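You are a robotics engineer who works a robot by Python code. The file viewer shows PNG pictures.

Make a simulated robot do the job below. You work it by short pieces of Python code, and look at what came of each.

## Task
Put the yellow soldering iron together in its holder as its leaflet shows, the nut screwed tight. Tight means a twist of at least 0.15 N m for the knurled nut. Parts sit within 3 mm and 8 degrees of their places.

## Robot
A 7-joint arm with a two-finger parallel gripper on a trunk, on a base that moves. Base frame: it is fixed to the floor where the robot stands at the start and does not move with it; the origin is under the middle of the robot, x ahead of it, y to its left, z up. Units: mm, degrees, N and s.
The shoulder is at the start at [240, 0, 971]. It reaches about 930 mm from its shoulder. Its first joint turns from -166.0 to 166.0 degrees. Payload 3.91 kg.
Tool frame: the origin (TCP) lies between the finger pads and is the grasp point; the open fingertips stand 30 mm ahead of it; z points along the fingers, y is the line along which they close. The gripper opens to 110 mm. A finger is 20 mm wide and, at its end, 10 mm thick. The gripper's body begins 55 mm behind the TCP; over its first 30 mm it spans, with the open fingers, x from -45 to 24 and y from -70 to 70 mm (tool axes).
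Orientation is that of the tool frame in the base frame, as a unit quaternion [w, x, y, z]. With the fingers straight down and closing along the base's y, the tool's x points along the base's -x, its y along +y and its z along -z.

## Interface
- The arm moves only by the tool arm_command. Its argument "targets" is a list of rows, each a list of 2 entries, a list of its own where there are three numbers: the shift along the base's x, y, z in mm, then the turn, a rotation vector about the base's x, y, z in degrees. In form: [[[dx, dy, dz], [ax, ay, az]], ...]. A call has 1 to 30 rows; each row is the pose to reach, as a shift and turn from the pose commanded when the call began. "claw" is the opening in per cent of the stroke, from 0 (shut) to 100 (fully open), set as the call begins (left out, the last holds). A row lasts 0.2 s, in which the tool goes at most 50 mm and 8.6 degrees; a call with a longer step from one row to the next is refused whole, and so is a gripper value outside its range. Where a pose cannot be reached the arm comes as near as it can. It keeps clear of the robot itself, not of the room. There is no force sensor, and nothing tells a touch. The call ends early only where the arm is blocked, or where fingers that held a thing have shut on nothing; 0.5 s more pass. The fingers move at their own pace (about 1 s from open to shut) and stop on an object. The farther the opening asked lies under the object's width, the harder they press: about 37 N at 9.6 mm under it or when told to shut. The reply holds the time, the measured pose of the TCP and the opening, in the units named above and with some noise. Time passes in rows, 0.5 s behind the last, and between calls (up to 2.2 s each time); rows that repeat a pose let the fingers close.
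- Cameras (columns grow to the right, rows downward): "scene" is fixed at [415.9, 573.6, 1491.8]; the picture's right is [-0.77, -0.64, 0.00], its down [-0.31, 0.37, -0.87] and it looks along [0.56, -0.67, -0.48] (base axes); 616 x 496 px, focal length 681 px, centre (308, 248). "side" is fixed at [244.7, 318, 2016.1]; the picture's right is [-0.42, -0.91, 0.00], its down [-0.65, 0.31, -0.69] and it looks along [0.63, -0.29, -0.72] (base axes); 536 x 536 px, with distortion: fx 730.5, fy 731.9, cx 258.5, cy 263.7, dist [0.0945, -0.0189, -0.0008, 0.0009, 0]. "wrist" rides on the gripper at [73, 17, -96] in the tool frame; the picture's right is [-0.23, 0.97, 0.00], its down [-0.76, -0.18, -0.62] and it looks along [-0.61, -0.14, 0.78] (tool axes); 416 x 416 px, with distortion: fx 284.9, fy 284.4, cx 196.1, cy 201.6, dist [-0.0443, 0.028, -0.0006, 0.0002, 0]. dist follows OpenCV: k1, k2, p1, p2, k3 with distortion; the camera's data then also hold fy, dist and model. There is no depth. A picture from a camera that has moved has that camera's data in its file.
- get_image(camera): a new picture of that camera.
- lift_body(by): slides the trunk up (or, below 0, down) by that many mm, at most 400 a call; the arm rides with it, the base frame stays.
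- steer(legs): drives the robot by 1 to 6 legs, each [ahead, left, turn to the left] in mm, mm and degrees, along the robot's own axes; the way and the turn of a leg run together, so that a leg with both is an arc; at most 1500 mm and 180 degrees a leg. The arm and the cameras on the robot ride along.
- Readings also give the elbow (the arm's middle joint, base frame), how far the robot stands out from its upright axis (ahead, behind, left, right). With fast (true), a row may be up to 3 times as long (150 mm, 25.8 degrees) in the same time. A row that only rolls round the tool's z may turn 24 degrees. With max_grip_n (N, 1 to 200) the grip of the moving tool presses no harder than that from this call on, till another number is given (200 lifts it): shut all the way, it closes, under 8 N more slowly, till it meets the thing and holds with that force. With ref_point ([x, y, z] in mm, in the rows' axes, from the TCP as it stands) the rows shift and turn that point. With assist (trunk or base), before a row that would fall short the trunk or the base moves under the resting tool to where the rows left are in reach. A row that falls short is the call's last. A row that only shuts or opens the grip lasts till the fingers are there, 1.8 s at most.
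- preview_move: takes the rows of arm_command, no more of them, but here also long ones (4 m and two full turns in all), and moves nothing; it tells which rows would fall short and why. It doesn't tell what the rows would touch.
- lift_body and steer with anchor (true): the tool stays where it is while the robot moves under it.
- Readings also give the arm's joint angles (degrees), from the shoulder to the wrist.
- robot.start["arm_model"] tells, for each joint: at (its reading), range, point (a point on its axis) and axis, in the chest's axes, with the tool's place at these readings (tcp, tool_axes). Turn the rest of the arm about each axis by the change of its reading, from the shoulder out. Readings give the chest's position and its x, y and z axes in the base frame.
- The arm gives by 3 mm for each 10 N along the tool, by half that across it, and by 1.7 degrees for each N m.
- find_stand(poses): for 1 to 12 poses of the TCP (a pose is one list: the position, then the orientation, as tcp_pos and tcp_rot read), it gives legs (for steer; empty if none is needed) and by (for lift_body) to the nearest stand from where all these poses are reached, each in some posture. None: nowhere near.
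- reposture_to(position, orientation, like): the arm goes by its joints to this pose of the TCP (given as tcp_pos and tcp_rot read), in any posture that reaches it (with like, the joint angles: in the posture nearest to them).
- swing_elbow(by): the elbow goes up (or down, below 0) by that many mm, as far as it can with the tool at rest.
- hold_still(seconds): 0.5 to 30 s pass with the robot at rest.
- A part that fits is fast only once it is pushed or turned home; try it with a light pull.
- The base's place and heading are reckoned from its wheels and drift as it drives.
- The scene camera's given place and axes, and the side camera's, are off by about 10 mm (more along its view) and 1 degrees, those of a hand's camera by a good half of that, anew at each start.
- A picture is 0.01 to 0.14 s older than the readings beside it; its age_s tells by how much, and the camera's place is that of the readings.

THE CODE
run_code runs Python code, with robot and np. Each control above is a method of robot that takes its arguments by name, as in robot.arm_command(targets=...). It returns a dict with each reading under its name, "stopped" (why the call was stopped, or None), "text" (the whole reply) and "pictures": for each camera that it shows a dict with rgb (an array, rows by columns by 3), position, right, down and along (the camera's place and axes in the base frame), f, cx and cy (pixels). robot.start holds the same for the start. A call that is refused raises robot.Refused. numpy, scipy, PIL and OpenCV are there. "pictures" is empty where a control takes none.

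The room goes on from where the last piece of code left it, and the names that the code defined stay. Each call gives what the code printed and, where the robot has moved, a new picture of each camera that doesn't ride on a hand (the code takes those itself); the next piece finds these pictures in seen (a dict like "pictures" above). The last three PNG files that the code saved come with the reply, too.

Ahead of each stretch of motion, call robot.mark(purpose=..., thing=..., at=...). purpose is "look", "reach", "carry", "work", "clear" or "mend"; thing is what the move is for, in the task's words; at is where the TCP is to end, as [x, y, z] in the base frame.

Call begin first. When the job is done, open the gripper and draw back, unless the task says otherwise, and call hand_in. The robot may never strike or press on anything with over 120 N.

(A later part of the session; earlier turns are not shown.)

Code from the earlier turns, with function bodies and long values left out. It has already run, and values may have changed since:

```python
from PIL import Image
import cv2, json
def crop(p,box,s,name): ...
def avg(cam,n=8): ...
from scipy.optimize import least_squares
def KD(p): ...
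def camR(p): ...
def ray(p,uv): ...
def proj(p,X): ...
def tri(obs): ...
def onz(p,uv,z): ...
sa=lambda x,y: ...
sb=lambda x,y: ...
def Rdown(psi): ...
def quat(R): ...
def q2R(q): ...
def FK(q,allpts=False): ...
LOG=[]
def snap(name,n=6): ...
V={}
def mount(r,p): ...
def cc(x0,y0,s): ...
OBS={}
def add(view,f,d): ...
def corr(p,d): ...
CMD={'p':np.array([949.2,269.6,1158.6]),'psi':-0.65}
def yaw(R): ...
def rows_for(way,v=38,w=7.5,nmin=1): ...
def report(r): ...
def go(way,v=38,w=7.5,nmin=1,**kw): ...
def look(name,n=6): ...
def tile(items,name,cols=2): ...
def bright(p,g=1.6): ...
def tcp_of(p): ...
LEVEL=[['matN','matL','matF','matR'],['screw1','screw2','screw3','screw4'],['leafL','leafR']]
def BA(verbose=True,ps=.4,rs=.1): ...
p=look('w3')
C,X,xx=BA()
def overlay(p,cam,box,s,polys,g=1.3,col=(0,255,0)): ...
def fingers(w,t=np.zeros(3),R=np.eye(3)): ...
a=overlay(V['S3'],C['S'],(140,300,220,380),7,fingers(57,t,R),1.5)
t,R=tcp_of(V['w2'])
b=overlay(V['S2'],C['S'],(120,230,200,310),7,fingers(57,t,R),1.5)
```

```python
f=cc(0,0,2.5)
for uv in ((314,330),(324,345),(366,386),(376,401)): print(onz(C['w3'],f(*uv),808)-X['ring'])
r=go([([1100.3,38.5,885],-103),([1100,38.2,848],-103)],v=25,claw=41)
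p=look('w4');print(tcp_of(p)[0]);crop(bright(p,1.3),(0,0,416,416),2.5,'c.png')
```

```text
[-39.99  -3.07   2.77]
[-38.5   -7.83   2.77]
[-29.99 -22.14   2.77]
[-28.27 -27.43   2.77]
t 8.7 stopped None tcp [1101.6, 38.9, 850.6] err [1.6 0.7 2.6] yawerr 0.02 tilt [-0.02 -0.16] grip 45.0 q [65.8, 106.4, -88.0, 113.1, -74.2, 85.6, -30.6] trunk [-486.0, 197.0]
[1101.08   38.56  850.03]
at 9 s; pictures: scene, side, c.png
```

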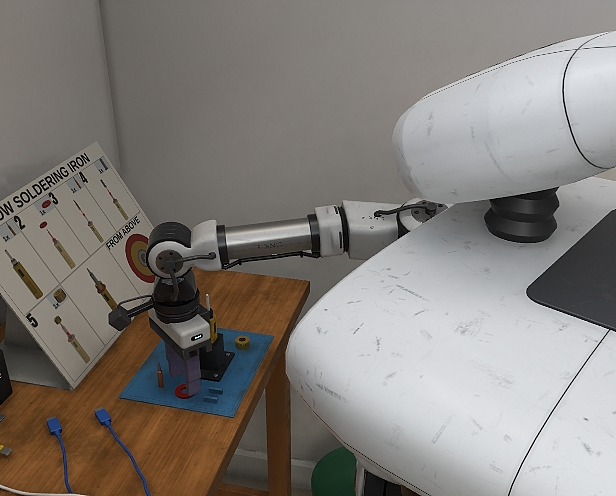

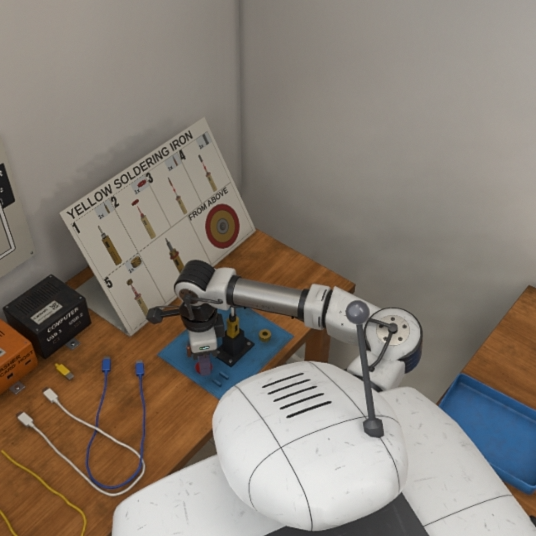

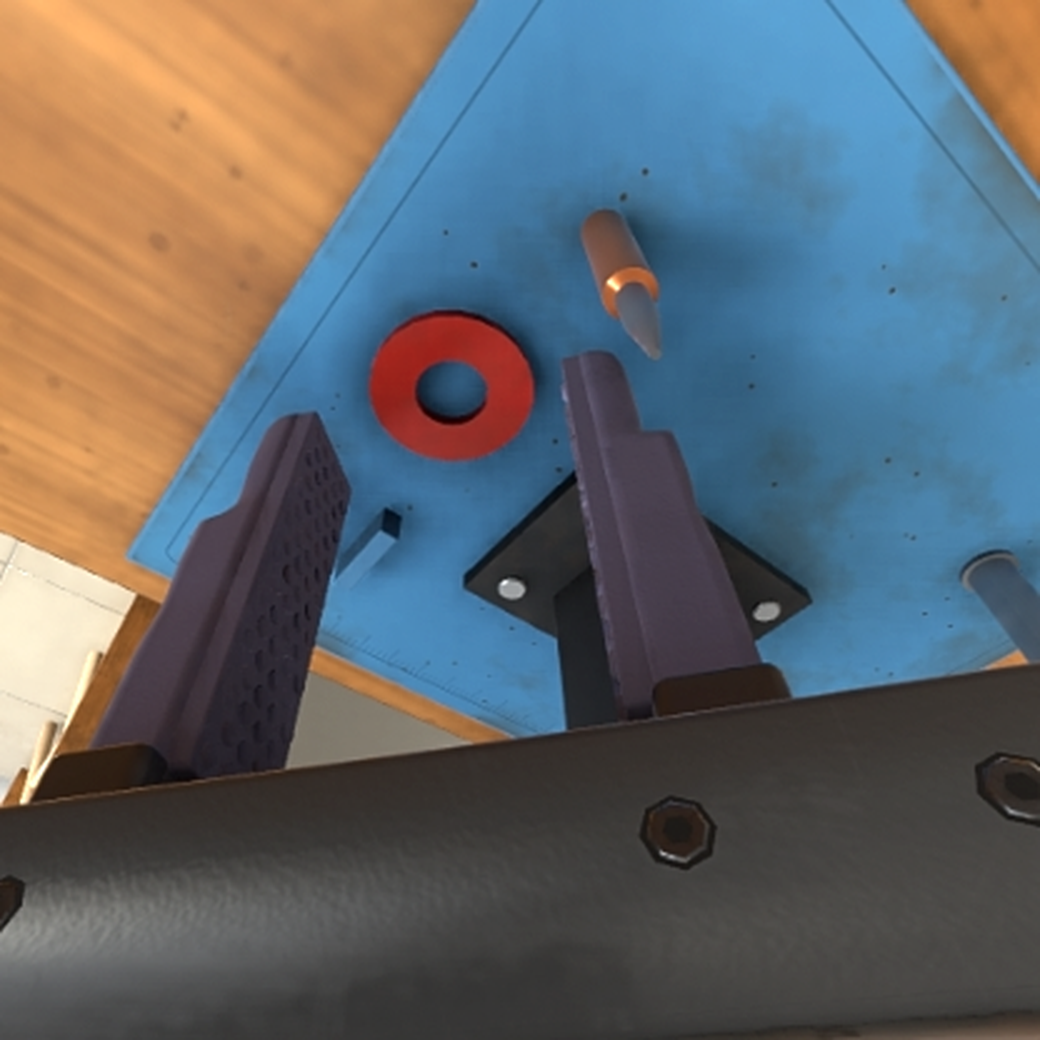

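```python
from scipy import ndimage as ndi
def specks(p,th=.012):
    I=p['float'];g=np.log(I[...,1]+I[...,2]+1)
    blue=(I[...,2]>I[...,0]*1.6)&(I[...,1]>I[...,0]*1.3)&(I[...,2]>55)
    blue=ndi.binary_erosion(ndi.binary_closing(blue,iterations=2),iterations=3)
    s=1.1
    xx_=ndi.gaussian_filter(g,s,order=(0,2));yy_=ndi.gaussian_filter(g,s,order=(2,0));xy_=ndi.gaussian_filter(g,s,order=(1,1))
    tr=(xx_+yy_)/2;d=np.sqrt(((xx_-yy_)/2)**2+xy_**2);lm=tr-d
    pk=(lm==ndi.maximum_filter(lm,5))&(lm>th)&blue&(d<.5*tr)
    out=[]
    for y,x in zip(*np.nonzero(pk)):
        if 2<x<413 and 2<y<413:
            dx=.5*(tr[y,x-1]-tr[y,x+1])/(tr[y,x-1]-2*tr[y,x]+tr[y,x+1]);dy=.5*(tr[y-1,x]-tr[y+1,x])/(tr[y-1,x]-2*tr[y,x]+tr[y+1,x])
            if abs(dx)<1 and abs(dy)<1: out.append((x+dx,y+dy))
    return out
SP={}
def cam_of(v): return C[v] if v in C else corr(V[v],xx[12:18])
def add_specks(v,tol=2.0,th=.012):
    cam=cam_of(v);n=0;pts=specks(V[v],th)
    for uv in pts:
        P=onz(cam,uv,X['matN'][2]);best=None
        if SP:
            ks=list(SP);d=[np.linalg.norm((X.get(k,SP[k])-P)[:2]) for k in ks];j=int(np.argmin(d))
            if d[j]<tol and (v,ks[j]) not in OBS: best=ks[j];n+=1
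        if best is None: best='sp%d'%len(SP);SP[best]=P;LEVEL[0].append(best)
        OBS[(v,best)]=np.array(uv)
    print(v,len(pts),'specks, matched',n)
def samp(I,uv): return ndi.map_coordinates(I,[uv[...,1],uv[...,0]],order=1,mode='nearest')
def edge_find(I,uv,n,rng=2.5,sign=0):
    """subpixel edge along normals n; I scalar or colour image"""
    ts=np.arange(-rng-1.5,rng+1.51,.1);Q=uv[:,None]+n[:,None]*ts[None,:,None]
    if I.ndim==2:
        G=ndi.gaussian_filter1d(samp(I,Q),5,axis=1,order=1,mode='nearest');G=G*sign if sign else abs(G)
    else: G=np.sqrt(sum(ndi.gaussian_filter1d(samp(I[...,c],Q),5,axis=1,order=1,mode='nearest')**2 for c in range(3)))
    G[:,abs(ts)>rng]=-1e9;j=G.argmax(1)
    return uv+n*ts[j][:,None],G.max(1)*10*(abs(ts[j])<rng-.15)
def circ(c,r,ang=None):
    ang=np.linspace(0,2*np.pi,73) if ang is None else ang
    return np.array(c)+np.c_[r*np.cos(ang),r*np.sin(ang),0*ang]
def fit_circle(I,cam,c,r,ang=None,sign=0,rng=2.5,fixr=False,it=3):
    c=np.array(c,float);ang=np.linspace(0,2*np.pi,72,endpoint=False) if ang is None else np.radians(ang)
    for i in range(it):
        uv=proj(cam,circ(c,r,ang));tg=proj(cam,circ(c,r,ang+.01))-uv;n=np.c_[tg[:,1],-tg[:,0]];n/=np.linalg.norm(n,axis=1)[:,None]
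        n*=np.sign(np.sum(n*(uv-proj(cam,c)),1))[:,None]
        e,g=edge_find(I,uv,n,rng if i==0 else min(rng,1.5),sign);ok=g>.3*np.median(g)
        P=np.array([onz(cam,u,c[2]) for u in e[ok]])
        s=least_squares(lambda x:np.hypot(P[:,0]-x[0],P[:,1]-x[1])-(r if fixr else x[2]),[c[0],c[1],r],loss='soft_l1',f_scale=.1)
        c[:2]=s.x[:2];r=r if fixr else s.x[2]
    return c,r,float(np.std(s.fun))
for v in('w1','w2','w3','w4'):
    cam=cam_of(v);I=V[v]['float'][...,0]
    co,ro,e=fit_circle(I,cam,X['ring'],17.2,sign=-1,rng=3);ci,ri,e2=fit_circle(I,cam,co,7.6,sign=1)
    print(v,co,ro,e,ci,ri,e2);OBS[(v,'ring')]=proj(cam,(co+ci)/2)[0]
for v in('w4','w3','w2'): add_specks(v)
add('w4',cc(0,0,2.5),{'screw2':(511.5,589),'screw4':(767,611.5),'tiptop':(656,355)})
import io,contextlib
def BAq(**kw):
    b=io.StringIO()
    with contextlib.redirect_stdout(b): o=BA(**kw)
    print('\n'.join(l for l in b.getvalue().splitlines() if not l.startswith('sp')));return o
C,X,xx=BAq()
```

```text
w1 [1101.26   37.62  805.23] 17.164573034073108 0.3678576622086775 [1101.14   37.68  805.23] 6.997529288073726 0.2392047465960391
w2 [1100.6    38.01  805.23] 17.034458426833968 0.2220117596792129 [1100.5    38.1   805.23] 7.380011104317512 0.1523773769823378
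w3 [1100.46   38.45  805.23] 16.963737614531215 0.09682732241124602 [1100.45   38.53  805.23] 7.429198819627646 0.07941303025152517
w4 [1100.55   38.05  805.23] 17.038829314397702 0.10650809804719708 [1100.55   38.04  805.23] 7.470611627685361 0.06969363698607028
w4 33 specks, matched 0
w3 39 specks, matched 21
w2 6 specks, matched 3
cost 44.575975217863785 147
[[ 0.92 -3.97  1.81  1.57  0.38 -0.09]
 [-1.22  0.95 11.69  0.57  0.08 -0.52]
 [ 6.63 -4.26  9.87  0.45  0.51  0.04]] [0.21 0.4 ]
sd wrist [0.32 0.29 0.64 0.12 0.12 0.1 ]
finger res [ 0.12 -0.2  -0.07  0.33 -0.08  0.25  0.02 -1.29  0.45 -0.21 -0.12  1.43 -0.06 -0.03]
w1 [-0.3   0.01  0.06  0.03 -0.1  -0.02]
w2 [-0.2   0.16 -0.19  0.03 -0.08  0.02]
w3 [ 0.43  0.04 -0.21  0.06  0.03  0.08]
w4 [-0.32 -0.44  0.19 -0.05  0.09  0.01]
heater [1117.02  -33.69  939.91] [0.65 1.05 1.17]
leafL [1239.08  148.43  804.17] [1.05 0.71 1.45]
leafR [1424.48 -226.97  804.2 ] [1.99 1.92 1.46]
matF [1267.93  -83.31  801.6 ] [0.89 1.01 0.86]
matL [1172.46  113.52  801.61] [0.61 0.6  0.86]
matN [1002.98   31.51  801.63] [0.53 0.54 0.83]
matR [1098.5  -164.93  801.63] [0.81 1.04 0.86]
nuttop [1118.1  -105.86  816.34] [0.79 1.08 1.23]
ring [1100.79   38.6   806.09] [0.41 0.56 0.94]
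screw1 [1119.76   -1.    808.58] [0.46 0.66 0.92]
screw2 [1089.16  -15.64  808.55] [0.46 0.66 0.9 ]
screw3 [1114.4   -67.64  808.56] [0.7  0.87 0.93]
screw4 [1145.19  -52.87  808.53] [0.53 0.88 0.93]
sleevetop [1201.72  -71.3   835.51] [0.91 1.48 1.38]
tiptop [1140.37   54.64  852.17] [0.39 0.61 0.96]
at 9 s; pictures: none, as the robot has not moved
```

```python
def grip(claw,**kw):
    r=robot.arm_command(targets=[[[0,0,0],[0,0,0]]],claw=claw,**kw);r['cmd']=(CMD['p'].copy(),CMD['psi']);LOG.append(r);report(r);return r
robot.mark(purpose='reach',thing='red ring',at=[1101,38.6,832])
r=go([([1099.8,38.1,830.0],-103)],v=12)
r=grip(0,max_grip_n=20)
p=look('w5');print(tcp_of(p)[0]);crop(bright(p,1.3),(0,0,416,416),2.5,'c.png')
```

```text
t 9.5 stopped None tcp [1101.0, 39.4, 832.4] err [1.2 1.3 2.4] yawerr 0.02 tilt [-0.02 -0.16] grip 45.0 q [65.6, 105.3, -89.8, 113.8, -76.0, 84.3, -30.1] trunk [-486.0, 197.0]
t 10.8 stopped None tcp [1099.4, 39.4, 832.7] err [-0.4  1.3  2.7] yawerr -0.07 tilt [0. 0.] grip 33.0 q [65.8, 105.2, -89.7, 113.9, -75.9, 84.2, -30.2] trunk [-486.0, 197.0]
[1099.84   38.75  832.74]
at 11 s; pictures: scene, side, c.png
```

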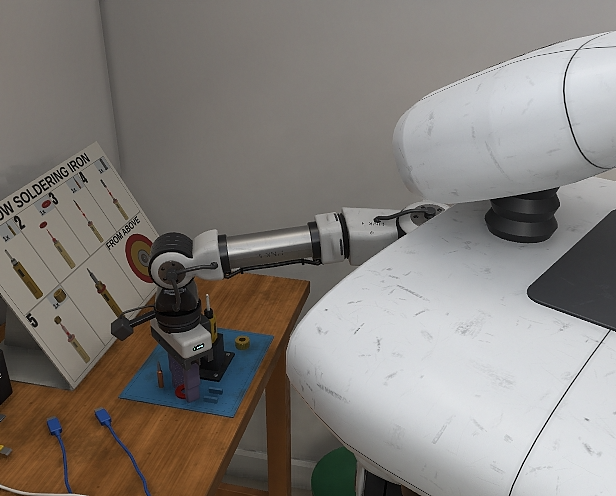

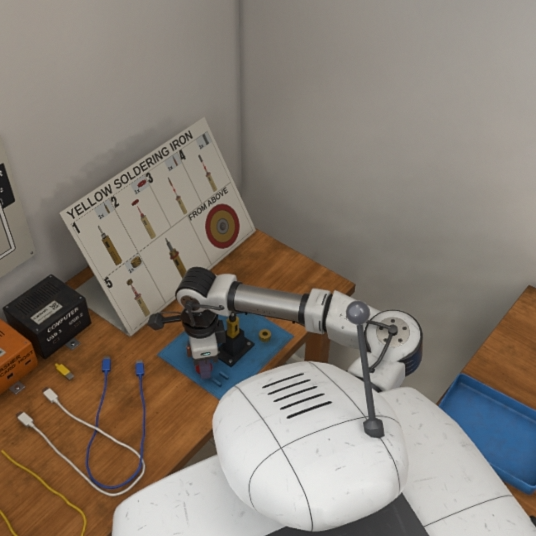

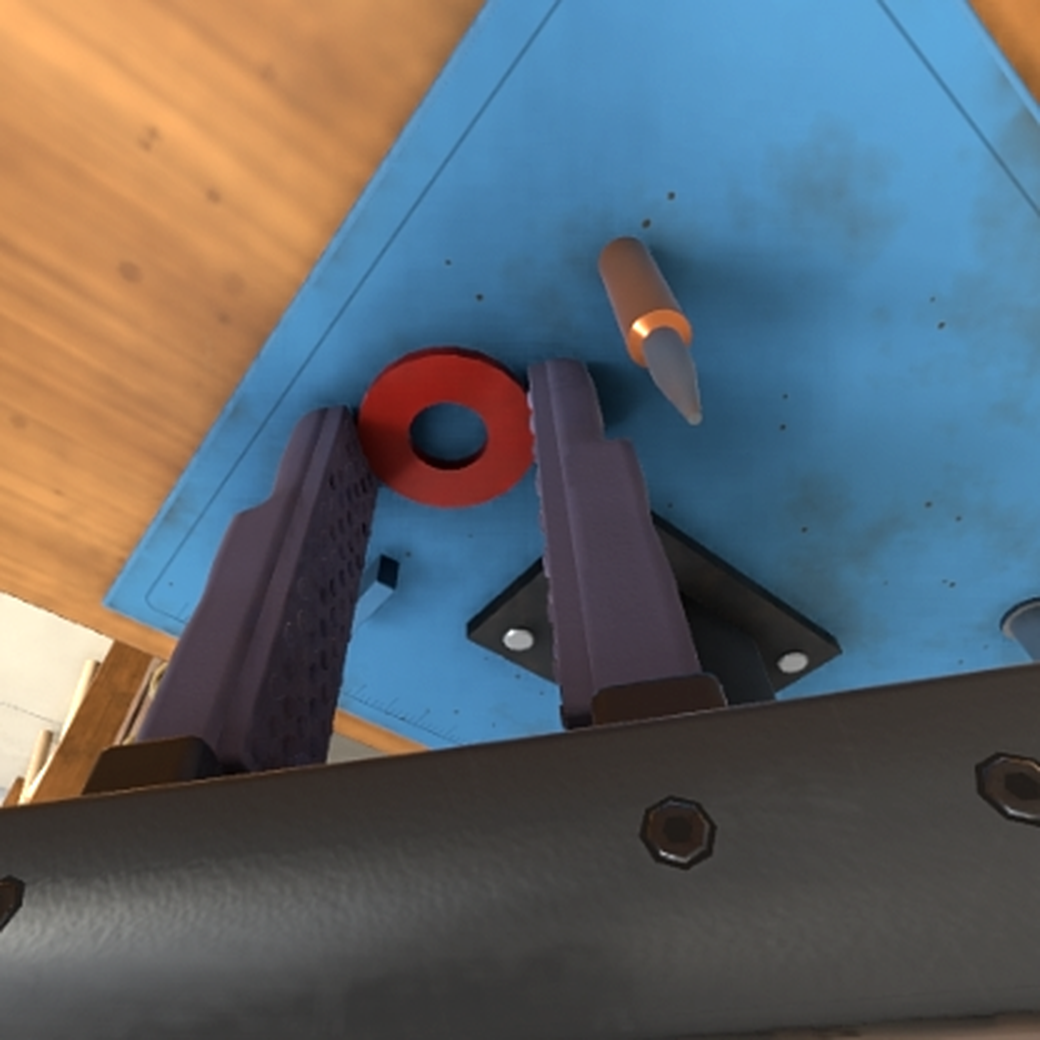

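```python
robot.mark(purpose='carry',thing='red ring',at=[1117,-34,932])
r=go([([1099.8,38.1,880],-103),([1101,33,935],-108),([1106,12,976],-117),([1116.2,-34.2,979],-125)],v=32)
p=look('w6');print(tcp_of(p)[0]);crop(bright(p,1.3),(0,0,416,416),2.5,'c.png')
V['S6']=avg('scene',4);V['D6']=avg('side',4)
tile([(bright(V['S6'],1.4),(175,255,245,335),7),(bright(V['D6'],1.4),(200,270,270,350),7)],'b.png')
```

```text
t 12.9 stopped None tcp [1115.1, -33.4, 980.4] err [-1.1  0.8  1.4] yawerr 0.03 tilt [ 0.11 -0.2 ] grip 32.9 q [70.1, 112.8, -77.0, 98.4, -65.5, 98.5, -22.9] trunk [-486.0, 197.0]
[1115.32  -33.62  981.1 ]
at 13 s; pictures: scene, side, c.png, b.png
```

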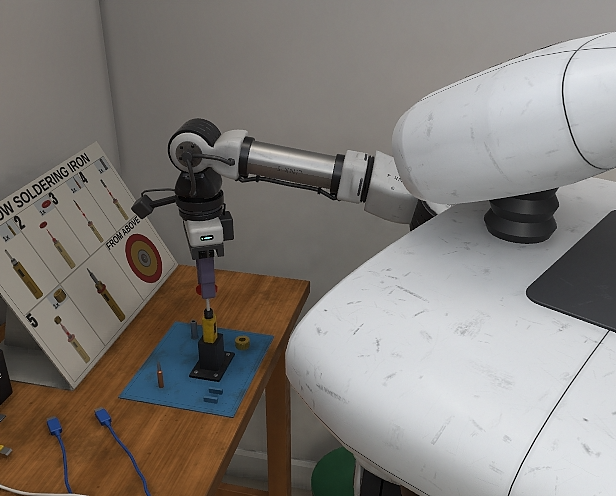

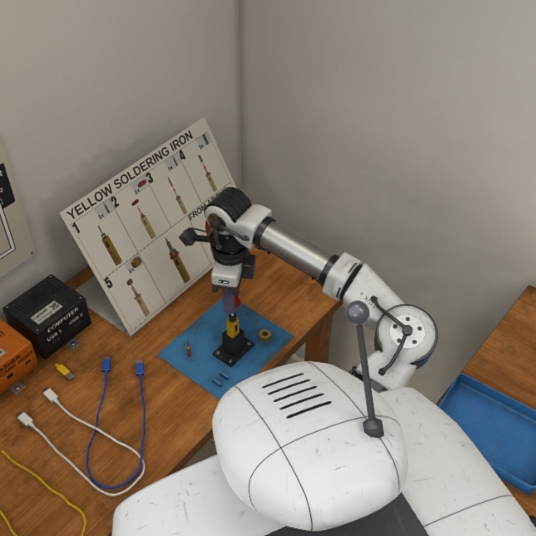

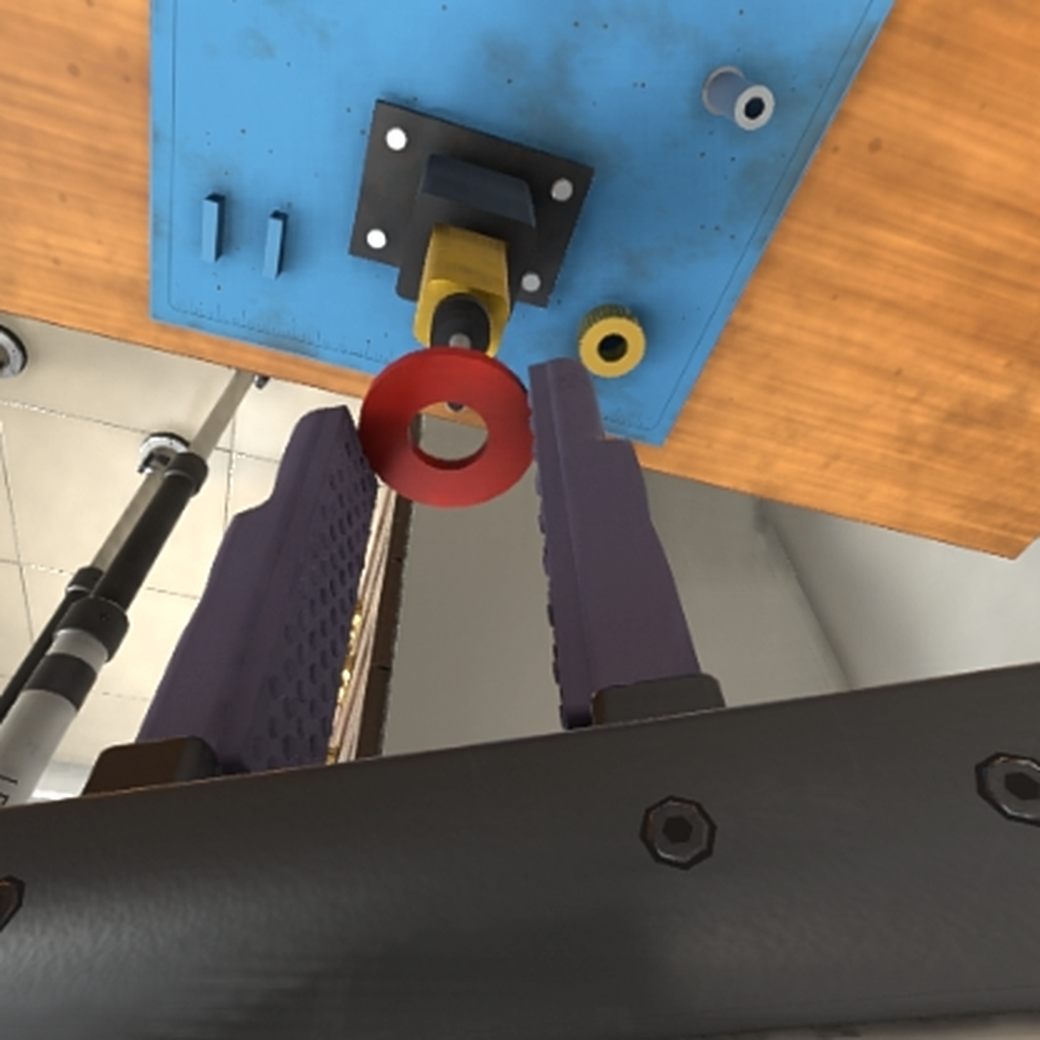

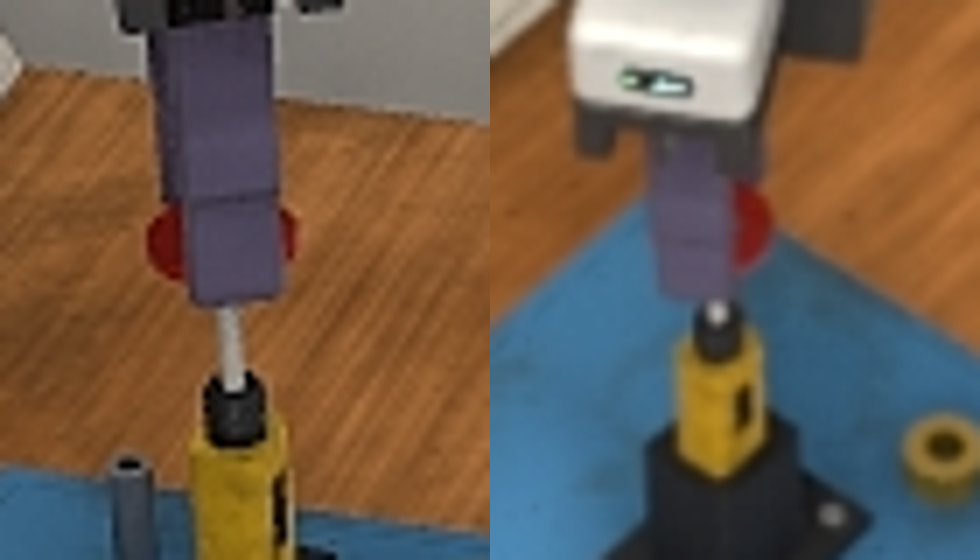

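```python
add_specks('w5');add_specks('w6')
add('w5',cc(0,0,2.5),{'screw2':(517.5,639.5),'screw4':(793,662.5),'tiptop':(696,420),'matN':(103,604)})
add('w6',cc(0,0,2.5),{'screw1':(396,139),'screw2':(377,239),'screw3':(531.5,282.5),'screw4':(562,189),'matN':(151,320),'matR':(663,446),'nuttop':(613,347),'sleevetop':(754.5,107.5)})
C,X,xx=BAq()
for v in('w5','w6'):
    I=V[v]['float'][...,0]-V[v]['float'][...,1]
    print(fit_circle(I,C['T'],[0,0,26.6],17,sign=-1,rng=3),fit_circle(I,C['T'],[0,0,26.6],7.5,sign=1))
h=X['heater']
def iron(h,zs=(940,913,901)): return [circ([h[0],h[1],zs[0]],2.6),circ([h[0],h[1],zs[1]],2.6),circ([h[0],h[1],zs[1]],6.7),circ([h[0],h[1],zs[2]],6.7)]
a=overlay(V['w6'],C['w6'],(155,100,215,180),9,iron(h),1.8)
b=overlay(V['w2'],C['w2'],(195,205,225,245),18,iron(h),1.5)
Image.fromarray(np.hstack([a,b])).save('a.png')
a=overlay(V['S'],C['S'],(194,288,224,328),18,iron(h),1.3)
b=overlay(V['D'],C['D'],(218,298,248,338),18,iron(h),1.3)
Image.fromarray(np.hstack([a,b])).save('b.png')
```

```text
w5 28 specks, matched 25
w6 31 specks, matched 22
cost 63.53411888209247 265
[[-0.06 -3.93  0.16  1.59  0.46 -0.08]
 [-3.13  0.17  8.74  0.56  0.17 -0.53]
 [ 6.61 -4.31  9.59  0.41  0.52  0.09]] [0.23 0.48]
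sd wrist [0.26 0.23 0.62 0.08 0.1  0.09]
finger res [ 0.18 -0.11  0.01  0.38 -0.15  0.19 -0.02 -1.37  0.4  -0.14 -0.15  1.47  0.01 -0.08]
w1 [-0.29  0.    0.02  0.03 -0.12 -0.02]
w2 [-0.25  0.17 -0.28  0.02 -0.11  0.  ]
w3 [ 0.3   0.06 -0.17  0.02  0.01  0.11]
w4 [-0.34 -0.31  0.25 -0.09  0.05  0.05]
w5 [-0.11  0.22 -0.15 -0.02  0.    0.03]
w6 [ 0.19 -0.59  0.05  0.16  0.07 -0.03]
heater [1116.9   -33.88  940.2 ] [0.61 0.94 1.06]
leafL [1239.16  148.27  804.33] [0.99 0.64 1.34]
leafR [1424.62 -227.93  804.35] [1.83 1.69 1.36]
matF [1267.83  -83.76  801.88] [0.66 0.79 0.69]
matL [1172.39  113.42  801.89] [0.51 0.53 0.69]
matN [1002.86   31.35  801.68] [0.42 0.41 0.66]
matR [1098.34 -165.59  801.89] [0.6  0.74 0.69]
nuttop [1118.52 -106.92  815.65] [0.49 0.66 0.85]
ring [1100.65   38.51  806.3 ] [0.31 0.45 0.77]
screw1 [1119.62   -1.17  808.73] [0.34 0.46 0.69]
screw2 [1088.91  -15.84  808.64] [0.35 0.46 0.68]
screw3 [1114.35  -68.16  808.67] [0.45 0.56 0.7 ]
screw4 [1144.96  -53.15  808.7 ] [0.39 0.56 0.69]
sleevetop [1201.55  -71.8   835.69] [0.47 0.67 0.8 ]
tiptop [1140.34   54.58  852.52] [0.29 0.49 0.75]
(array([ 0.43, -0.03, 26.6 ]), np.float64(16.814915115106277), 0.1844471809964352) (array([ 0.43, -0.04, 26.6 ]), np.float64(7.344861159284371), 0.15343351861225107)
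(array([ 0.27, -0.06, 26.6 ]), np.float64(16.63821827021182), 0.19482707452899398) (array([ 0.45, -0.07, 26.6 ]), np.float64(7.414156467382954), 0.17834443708841108)
at 13 s; pictures: a.png, b.png
```

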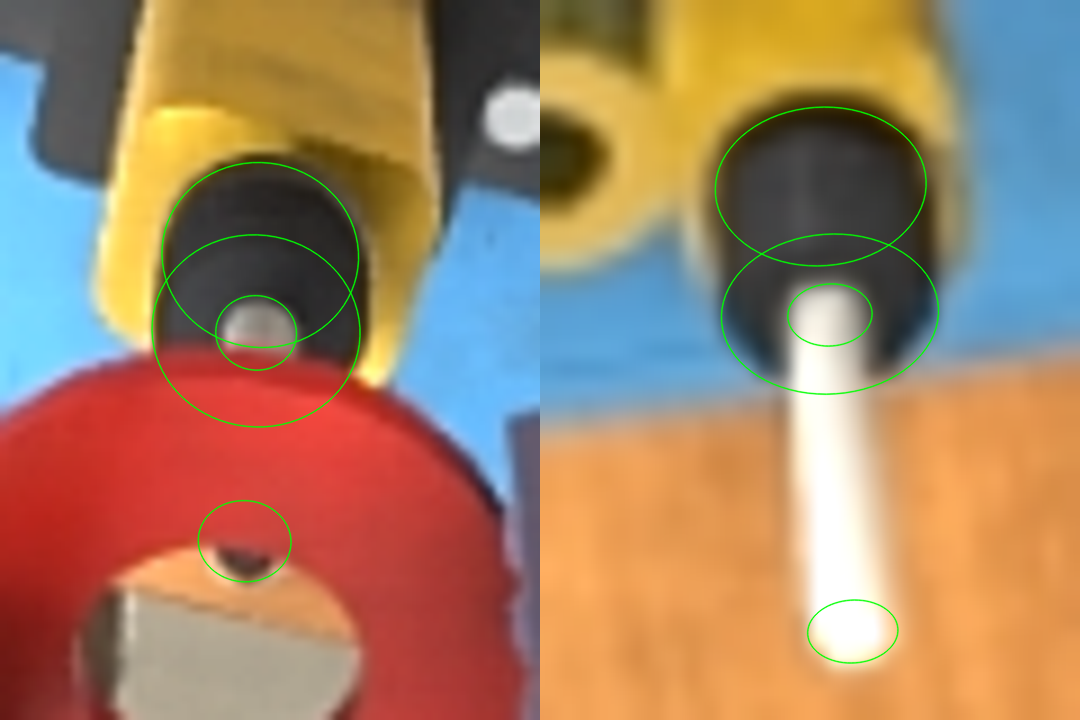

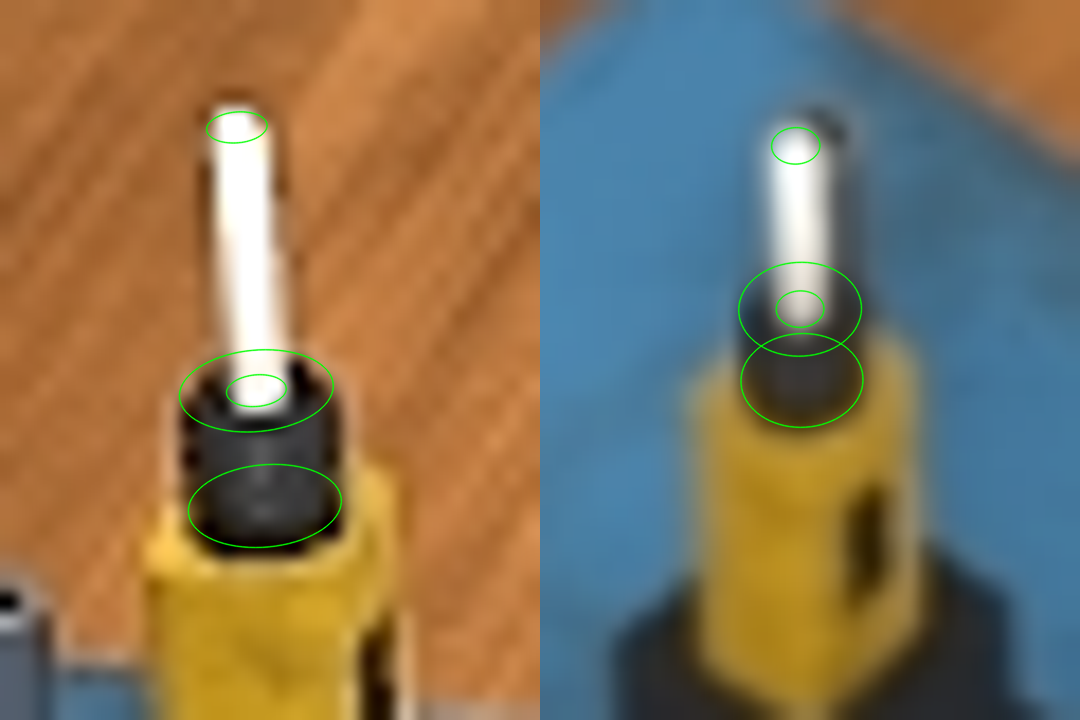

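```python
r=go([([1116.6,-34.9,944.5],-125)],v=15)
p=look('w7');print(tcp_of(p)[0])
V['S7']=avg('scene',4);V['D7']=avg('side',4)
def locate(v,verbose=True):
    """hand camera pose from known mat specks, with the reading as a prior"""
    cam=corr(V[v],xx[12:18]);ks=[k for k in SP if k in X];A=np.array([X[k] for k in ks]);P=[];U=[]
    for uv in specks(V[v]):
        Q=onz(cam,uv,X['matF'][2]);d=np.linalg.norm((A-Q)[:,:2],axis=1);j=d.argmin()
        if d[j]<2: P.append(A[j]);U.append(uv)
    P=np.array(P);U=np.array(U)
    s=least_squares(lambda d:np.r_[((proj(corr(V[v],xx[12:18]+d),P)-U)/.2).ravel(),d/[.4,.4,.4,.1,.1,.1]],np.zeros(6),loss='soft_l1')
    c=corr(V[v],xx[12:18]+s.x);C[v]=c
    if verbose: print(v,len(P),'specks rms',np.std(s.fun[:-6])*.2,'delta',s.x,'tcp',true_tcp(v)[0],'tilt',np.degrees(true_tcp(v)[1][:2,2]))
    return c
def true_tcp(v):
    c=C[v];R=camR(c)@camR(C['T']).T;return c['position']-R@C['T']['position'],R
locate('w7');print(true_tcp('w6')[0],true_tcp('w5')[0])
H=np.array([1117.0,-34.3])
crop(bright(p,1.5),(130,120,230,220),10,'a.png')
tile([(bright(V['S7'],1.4),(185,275,235,335),10),(bright(V['D7'],1.4),(210,285,260,345),10)],'b.png')
```

```text
t 14.0 stopped None tcp [1115.7, -33.2, 946.0] err [-0.9  1.7  1.5] yawerr 0.03 tilt [ 0.16 -0.3 ] grip 32.9 q [70.6, 110.4, -79.5, 101.4, -68.1, 95.6, -21.9] trunk [-486.0, 197.0]
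[1115.78  -34.04  945.62]
w7 22 specks rms 0.27170664818425416 delta [ 0.09  0.1  -0.53  0.03  0.11  0.05] tcp [1116.2   -34.06  946.05] tilt [ 0.34 -0.23]
[1116.02  -33.42  980.49] [1099.7    38.7   833.01]
at 14 s; pictures: scene, side, a.png, b.png
```

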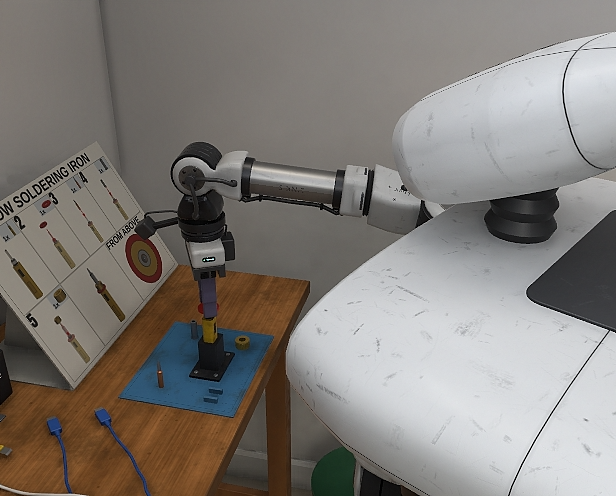

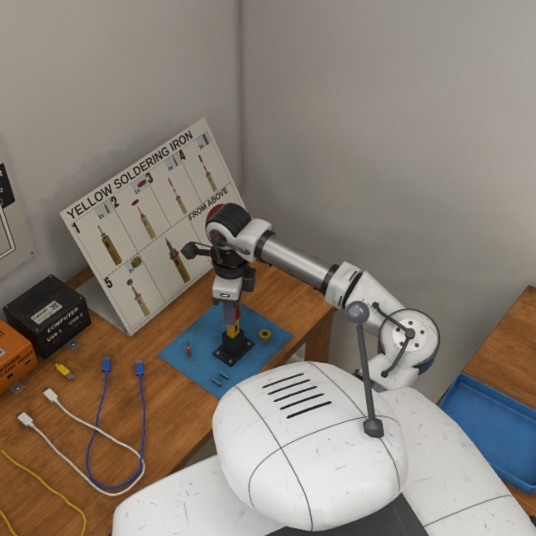

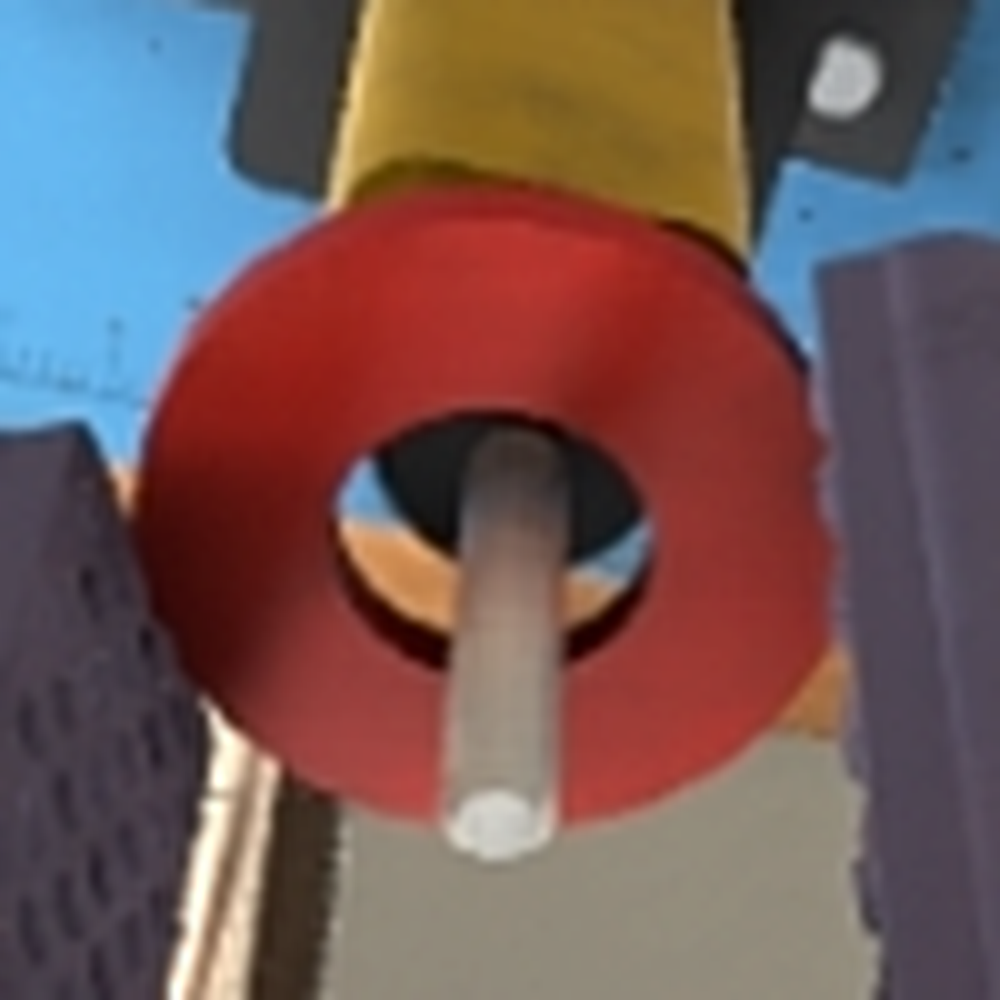

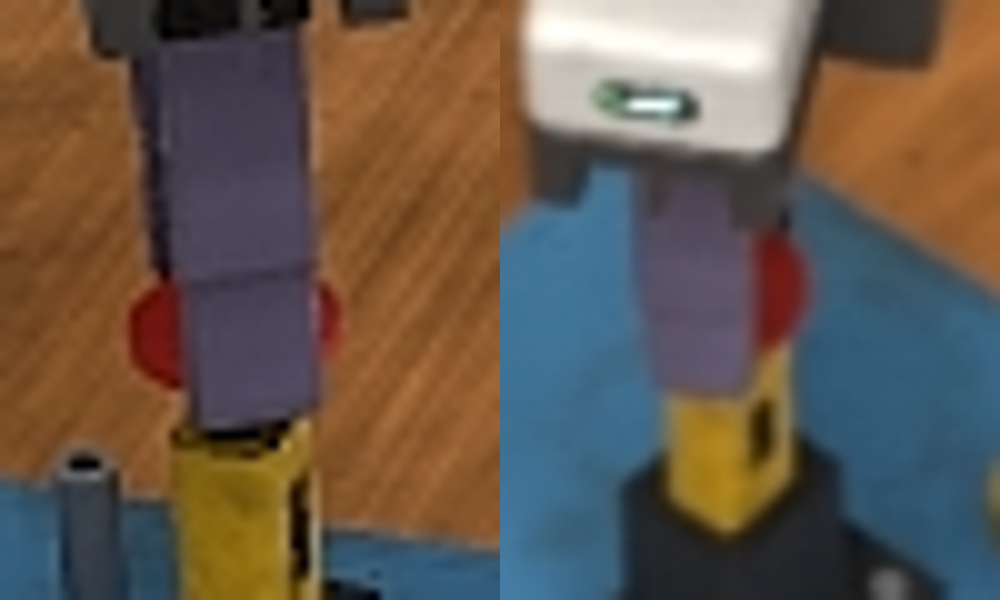

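```python
add_specks('w7')
add('w7',cc(130,120,10),{'heater':(497,826),'screw3':(846,80)})
add('w2',cc(195-30,205,18),{'heater':(851,640)})
add('S',cc(194,288,18),{'heater':(235,120)})
add('D',cc(218-30,298,18),{'heater':(796,138)})
C,X,xx=BAq()
def sil(cam,c,ax,r,ss):
    """silhouette points of a cylinder (point c, axis ax) at axial offsets ss; returns [left,right]"""
    ax=np.array(ax,float);ax/=np.linalg.norm(ax);d=cam['position']-c;d=d-ax*(d@ax);L=np.linalg.norm(d);d/=L;n=np.cross(ax,d)
    return [c+np.outer(ss,ax)+r*(s*np.sqrt(1-(r/L)**2)*n+r/L*d) for s in(-1,1)]
def cyl_edges(I,cam,c,r,ss,ax=(0,0,1),rng=2.,sides=(0,1)):
    c=np.array(c,float);out=[];S=sil(cam,c,ax,r,ss);mid=proj(cam,c+np.outer(ss,ax))
    for k in sides:
        uv=proj(cam,S[k]);t=uv[-1]-uv[0];n=np.array([t[1],-t[0]]);n/=np.linalg.norm(n);n*=np.sign(n@(uv[0]-mid[0]))
        e,g=edge_find(I,uv,np.tile(n,(len(uv),1)),rng)
        out+=[(2*k-1,ray(cam,u)[1]) for u,gg in zip(e,g) if gg>.3*np.median(g) and gg>0]
    return cam['position'],np.array([o[0] for o in out]),np.array([o[1] for o in out])
def cyl_res(E,c,ax,r):
    o,sg,D=E;n=np.cross(D,ax);n/=np.linalg.norm(n,axis=1)[:,None];return (n@(o-c))-sg*r
def fit_cyl(Es,c,r,tilt=False,w=None,ax0=(0,0),tsd=.1):
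    w=w or [1]*len(Es)
    def f(x):
        ax=np.array([x[2],x[3],1.]);ax/=np.linalg.norm(ax)
        return np.concatenate([cyl_res(E,np.array([x[0],x[1],c[2]]),ax,x[4+i])*w[i] for i,E in enumerate(Es)]+[(x[2:4]-ax0)*(.1/tsd if tilt else 1e4),(x[:2]-c[:2])*.01])
    s=least_squares(f,np.r_[c[0],c[1],ax0,[r]*len(Es)],loss='soft_l1',f_scale=.15)
    ax=np.array([s.x[2],s.x[3],1.]);cc_=np.array([s.x[0],s.x[1],c[2]])
    print(' centre',cc_,'tilt',np.degrees(s.x[2:4]),'radii',s.x[4:],'mean res',np.array([np.median(cyl_res(E,cc_,ax,s.x[4+i])) for i,E in enumerate(Es)]),'sd',np.array([np.std(cyl_res(E,cc_,ax,s.x[4+i])) for i,E in enumerate(Es)]))
    return cc_,ax,s.x[4:]
c0=np.array([*X['heater'][:2],926.])
Es=[cyl_edges(V[v]['float'],C[v],c0,2.5,np.linspace(-9,11,30)) for v in('w2','w7','S','D')]
fit_cyl(Es,c0,2.5,w=[1,1,.7,.3]);fit_cyl(Es,c0,2.5,True,w=[1,1,.7,.3])
I=V['w7']['float']
for z in(919,920): print(fit_circle(I[...,0],C['w7'],[1116.2,-34,z],7.5,ang=np.r_[-100:210:4],sign=0), fit_circle(I,C['w7'],[1116.2,-34,z],17,ang=np.r_[160:220:3,250:315:3]))
print('tool',fit_circle(V['w5']['float'][...,0],C['T'],[0,0,26.8],17,sign=-1),fit_circle(V['w5']['float'][...,0],C['T'],[0,0,26.8],7.5,sign=1))
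print(true_tcp('w7')[0])
```

```text
w7 40 specks, matched 34
cost 77.24328487967595 337
[[ 1.09 -4.51  0.13  1.55  0.41 -0.03]
 [-1.17 -1.91  8.46  0.48  0.1  -0.5 ]
 [ 6.66 -4.23  9.61  0.45  0.5   0.09]] [0.22 0.48]
sd wrist [0.25 0.22 0.61 0.08 0.1  0.09]
finger res [ 0.2  -0.09  0.02  0.39 -0.14  0.16 -0.   -1.4   0.41 -0.13 -0.14  1.47 -0.   -0.08]
w1 [-0.28  0.02  0.02  0.02 -0.11 -0.02]
w2 [-0.23  0.2  -0.21  0.01 -0.11 -0.02]
w3 [ 0.25  0.06 -0.13  0.03 -0.    0.1 ]
w4 [-0.41 -0.34  0.29 -0.09  0.02  0.05]
w5 [-0.19  0.19 -0.12 -0.02 -0.02  0.03]
w6 [ 0.2  -0.66  0.21  0.13  0.04 -0.06]
w7 [ 0.06  0.04 -0.33  0.03  0.07  0.06]
heater [1117.02  -34.35  940.35] [0.36 0.44 0.61]
leafL [1238.93  148.28  804.45] [0.96 0.62 1.3 ]
leafR [1423.98 -227.52  804.48] [1.78 1.62 1.31]
matF [1267.58  -83.65  801.81] [0.63 0.74 0.65]
matL [1172.3   113.39  801.82] [0.49 0.5  0.65]
matN [1002.7    31.4   801.62] [0.39 0.38 0.62]
matR [1098.14 -165.49  801.8 ] [0.57 0.67 0.65]
nuttop [1118.34 -106.86  815.55] [0.47 0.6  0.81]
ring [1100.52   38.54  806.22] [0.3  0.41 0.74]
screw1 [1119.47   -1.13  808.66] [0.33 0.42 0.65]
screw2 [1088.76  -15.8   808.55] [0.33 0.42 0.64]
screw3 [1114.25  -68.35  808.58] [0.41 0.49 0.66]
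screw4 [1144.79  -53.07  808.62] [0.37 0.51 0.65]
sleevetop [1201.35  -71.72  835.6 ] [0.44 0.61 0.77]
tiptop [1140.24   54.56  852.44] [0.28 0.46 0.71]
 centre [1116.71  -34.54  926.  ] tilt [0. 0.] radii [2.06 2.49 2.16 2.72] mean res [ 0.19 -0.06 -0.17 -0.27] sd [0.18 0.21 0.17 0.1 ]
 centre [1116.68  -34.56  926.  ] tilt [0.73 0.74] radii [2.07 2.49 2.19 2.72] mean res [ 0.14 -0.08 -0.16 -0.24] sd [0.13 0.21 0.16 0.09]
(array([1116.24,  -33.94,  919.  ]), np.float64(7.45410660708471), 0.14537025441431622) (array([1116.11,  -34.12,  919.  ]), np.float64(16.559263969154653), 0.21732509078722267)
(array([1116.75,  -33.56,  920.  ]), np.float64(7.3872841533640425), 0.1434535638143266) (array([1116.61,  -33.74,  920.  ]), np.float64(16.397241478251296), 0.25042871986328996)
tool (array([ 0.17, -0.23, 26.8 ]), np.float64(16.923852609813764), 0.21167081470829607) (array([ 0.19, -0.12, 26.8 ]), np.float64(7.408322992490366), 0.08372181943648076)
[1116.06  -34.03  945.86]
at 14 s; pictures: none, as the robot has not moved
```

```python
H=np.array([1116.85,-34.5])
r=go([([1117.3,-35.5,943.5],-125),([1117.3,-35.5,938],-125)],v=2.5)
p=look('w8');print(tcp_of(p)[0]);locate('w8')
crop(bright(p,1.5),(130,120,230,230),9,'a.png')
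```

```text
t 15.1 stopped None tcp [1117.3, -34.2, 939.2] err [0.  1.3 1.2] yawerr 0.03 tilt [ 0.16 -0.3 ] grip 32.9 q [70.5, 110.0, -80.1, 101.6, -68.7, 95.1, -21.9] trunk [-486.0, 197.0]
[1117.2   -35.08  938.24]
w8 34 specks rms 0.20888352932280763 delta [-0.06  0.26 -1.3   0.02  0.01  0.04] tcp [1117.64  -34.63  939.39] tilt [ 0.28 -0.21]
at 15 s; pictures: scene, side, a.png
```

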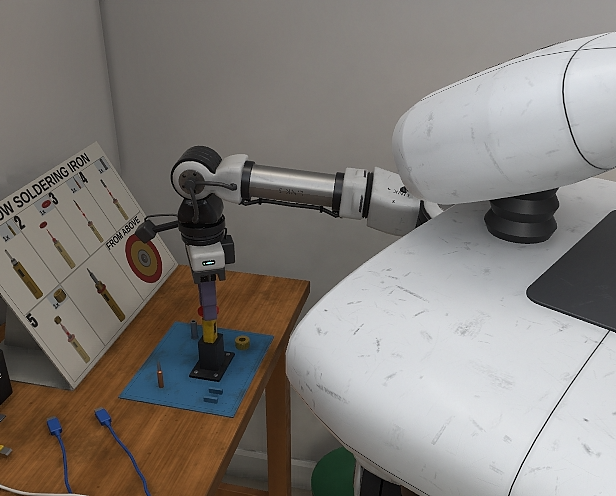

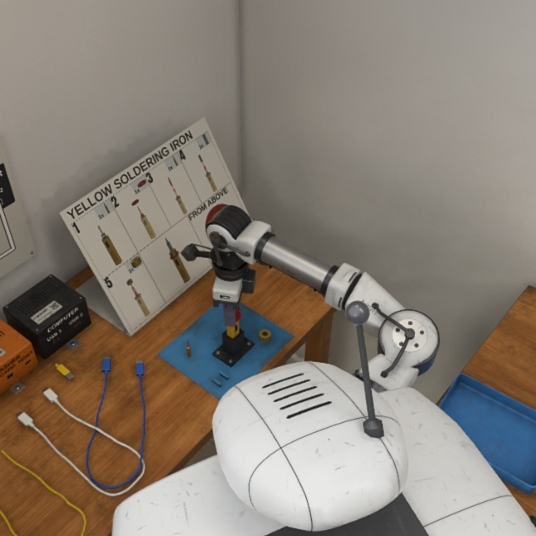

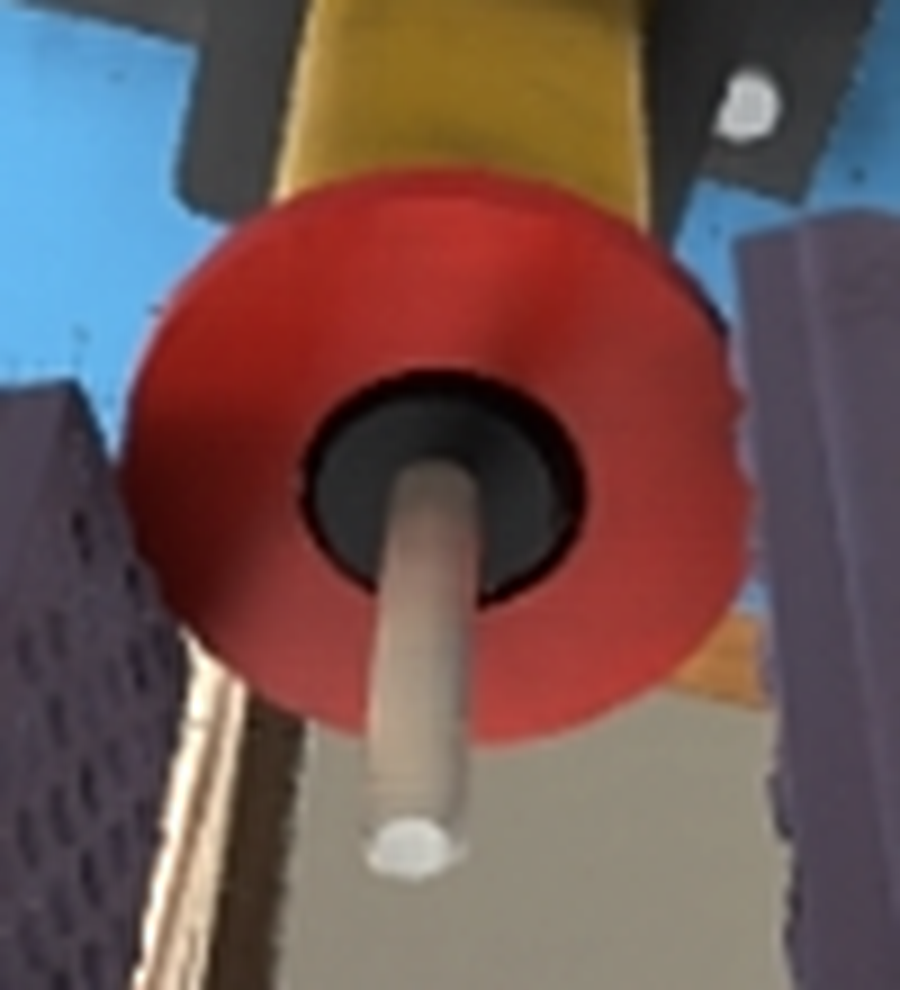

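```python
r=go([([1116.9,-35.5,928.6],-125)],v=4)
p=look('w9');print(tcp_of(p)[0]);locate('w9')
crop(bright(p,1.5),(130,120,230,240),8,'a.png')
```

```text
t 16.1 stopped None tcp [1116.8, -34.0, 930.4] err [-0.1  1.5  1.8] yawerr 0.03 tilt [ 0.16 -0.3 ] grip 32.9 q [70.5, 109.3, -80.8, 102.3, -69.4, 94.3, -21.5] trunk [-486.0, 197.0]
[1116.98  -35.71  929.98]
w9 30 specks rms 0.14378942688149352 delta [-0.48 -0.4  -1.11  0.17 -0.    0.05] tcp [1117.59  -34.5   930.38] tilt [ 0.25 -0.11]
at 16 s; pictures: scene, side, a.png
```

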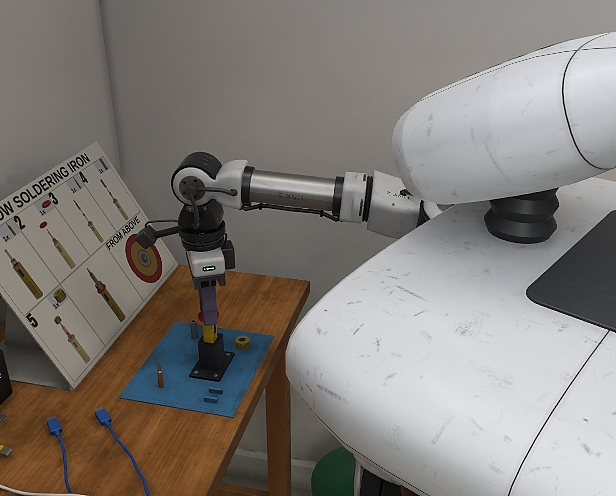

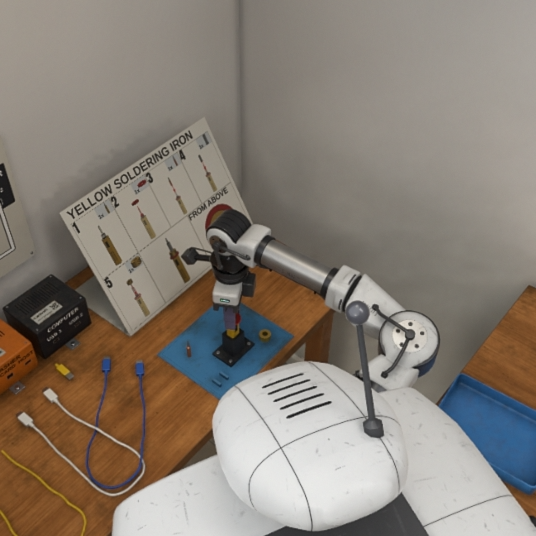

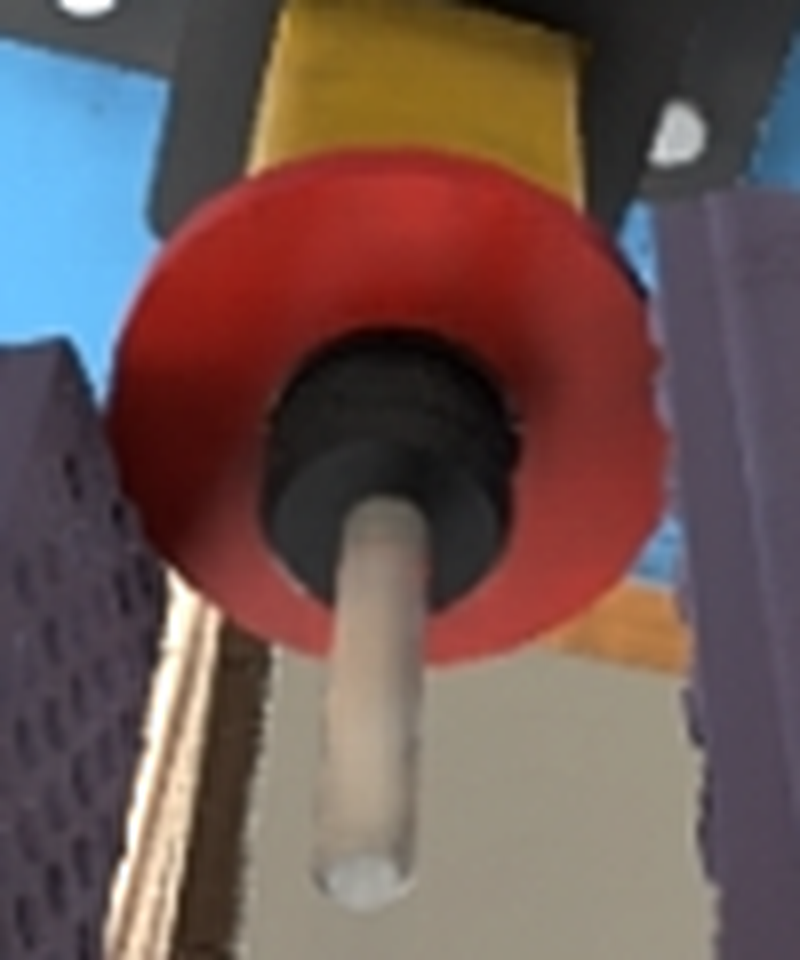

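```python
c0=np.array([*X['tiptop'][:2],816.])
Es=[cyl_edges(V[v]['float'],C[v],c0,4.3,np.linspace(-11,11,30)) for v in('w3','w4','w5','S')]
TIP,_,rr=fit_cyl(Es,c0,4.3,w=[1,1,1,.7])
robot.mark(purpose='clear',thing='red ring',at=[1117,-34,982])
grip(41)
robot.mark(purpose='reach',thing='copper tip',at=[1140,54.5,847])
r=go([([1116.9,-35.5,975],-125),([1120,-20,985],-125),([1133,30,982],-125),([1139.5,52,955],-125),([1139.6,53.8,885],-125)],v=30)
p=look('w10');print(tcp_of(p)[0]);locate('w10')
crop(bright(p,1.3),(0,0,416,416),2.5,'c.png')
V['S10']=avg('scene',4)
```

```text
centre [1140.29   54.47  816.  ] tilt [-0. -0.] radii [4.17 4.26 4.26 4.16] mean res [ 0.02 -0.03  0.02 -0.03] sd [0.24 0.06 0.04 0.22]
t 16.9 stopped None tcp [1116.6, -34.1, 930.2] err [-0.3  1.4  1.6] yawerr 0.03 tilt [ 0.26 -0.25] grip 44.7 q [70.6, 109.3, -80.8, 102.3, -69.4, 94.3, -21.5] trunk [-486.0, 197.0]
t 19.1 stopped None tcp [1139.2, 54.4, 886.9] err [-0.4  0.6  1.9] yawerr 0.03 tilt [ 0.11 -0.2 ] grip 44.7 q [59.5, 108.5, -86.3, 104.2, -71.4, 89.0, -10.5] trunk [-486.0, 197.0]
[1138.04   54.03  885.72]
w10 31 specks rms 0.45733508729615524 delta [ 0.3   0.25 -1.71  0.17  0.06  0.02] tcp [1139.15   54.47  887.  ] tilt [ 0.32 -0.12]
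at 19 s; pictures: scene, side, c.png
```

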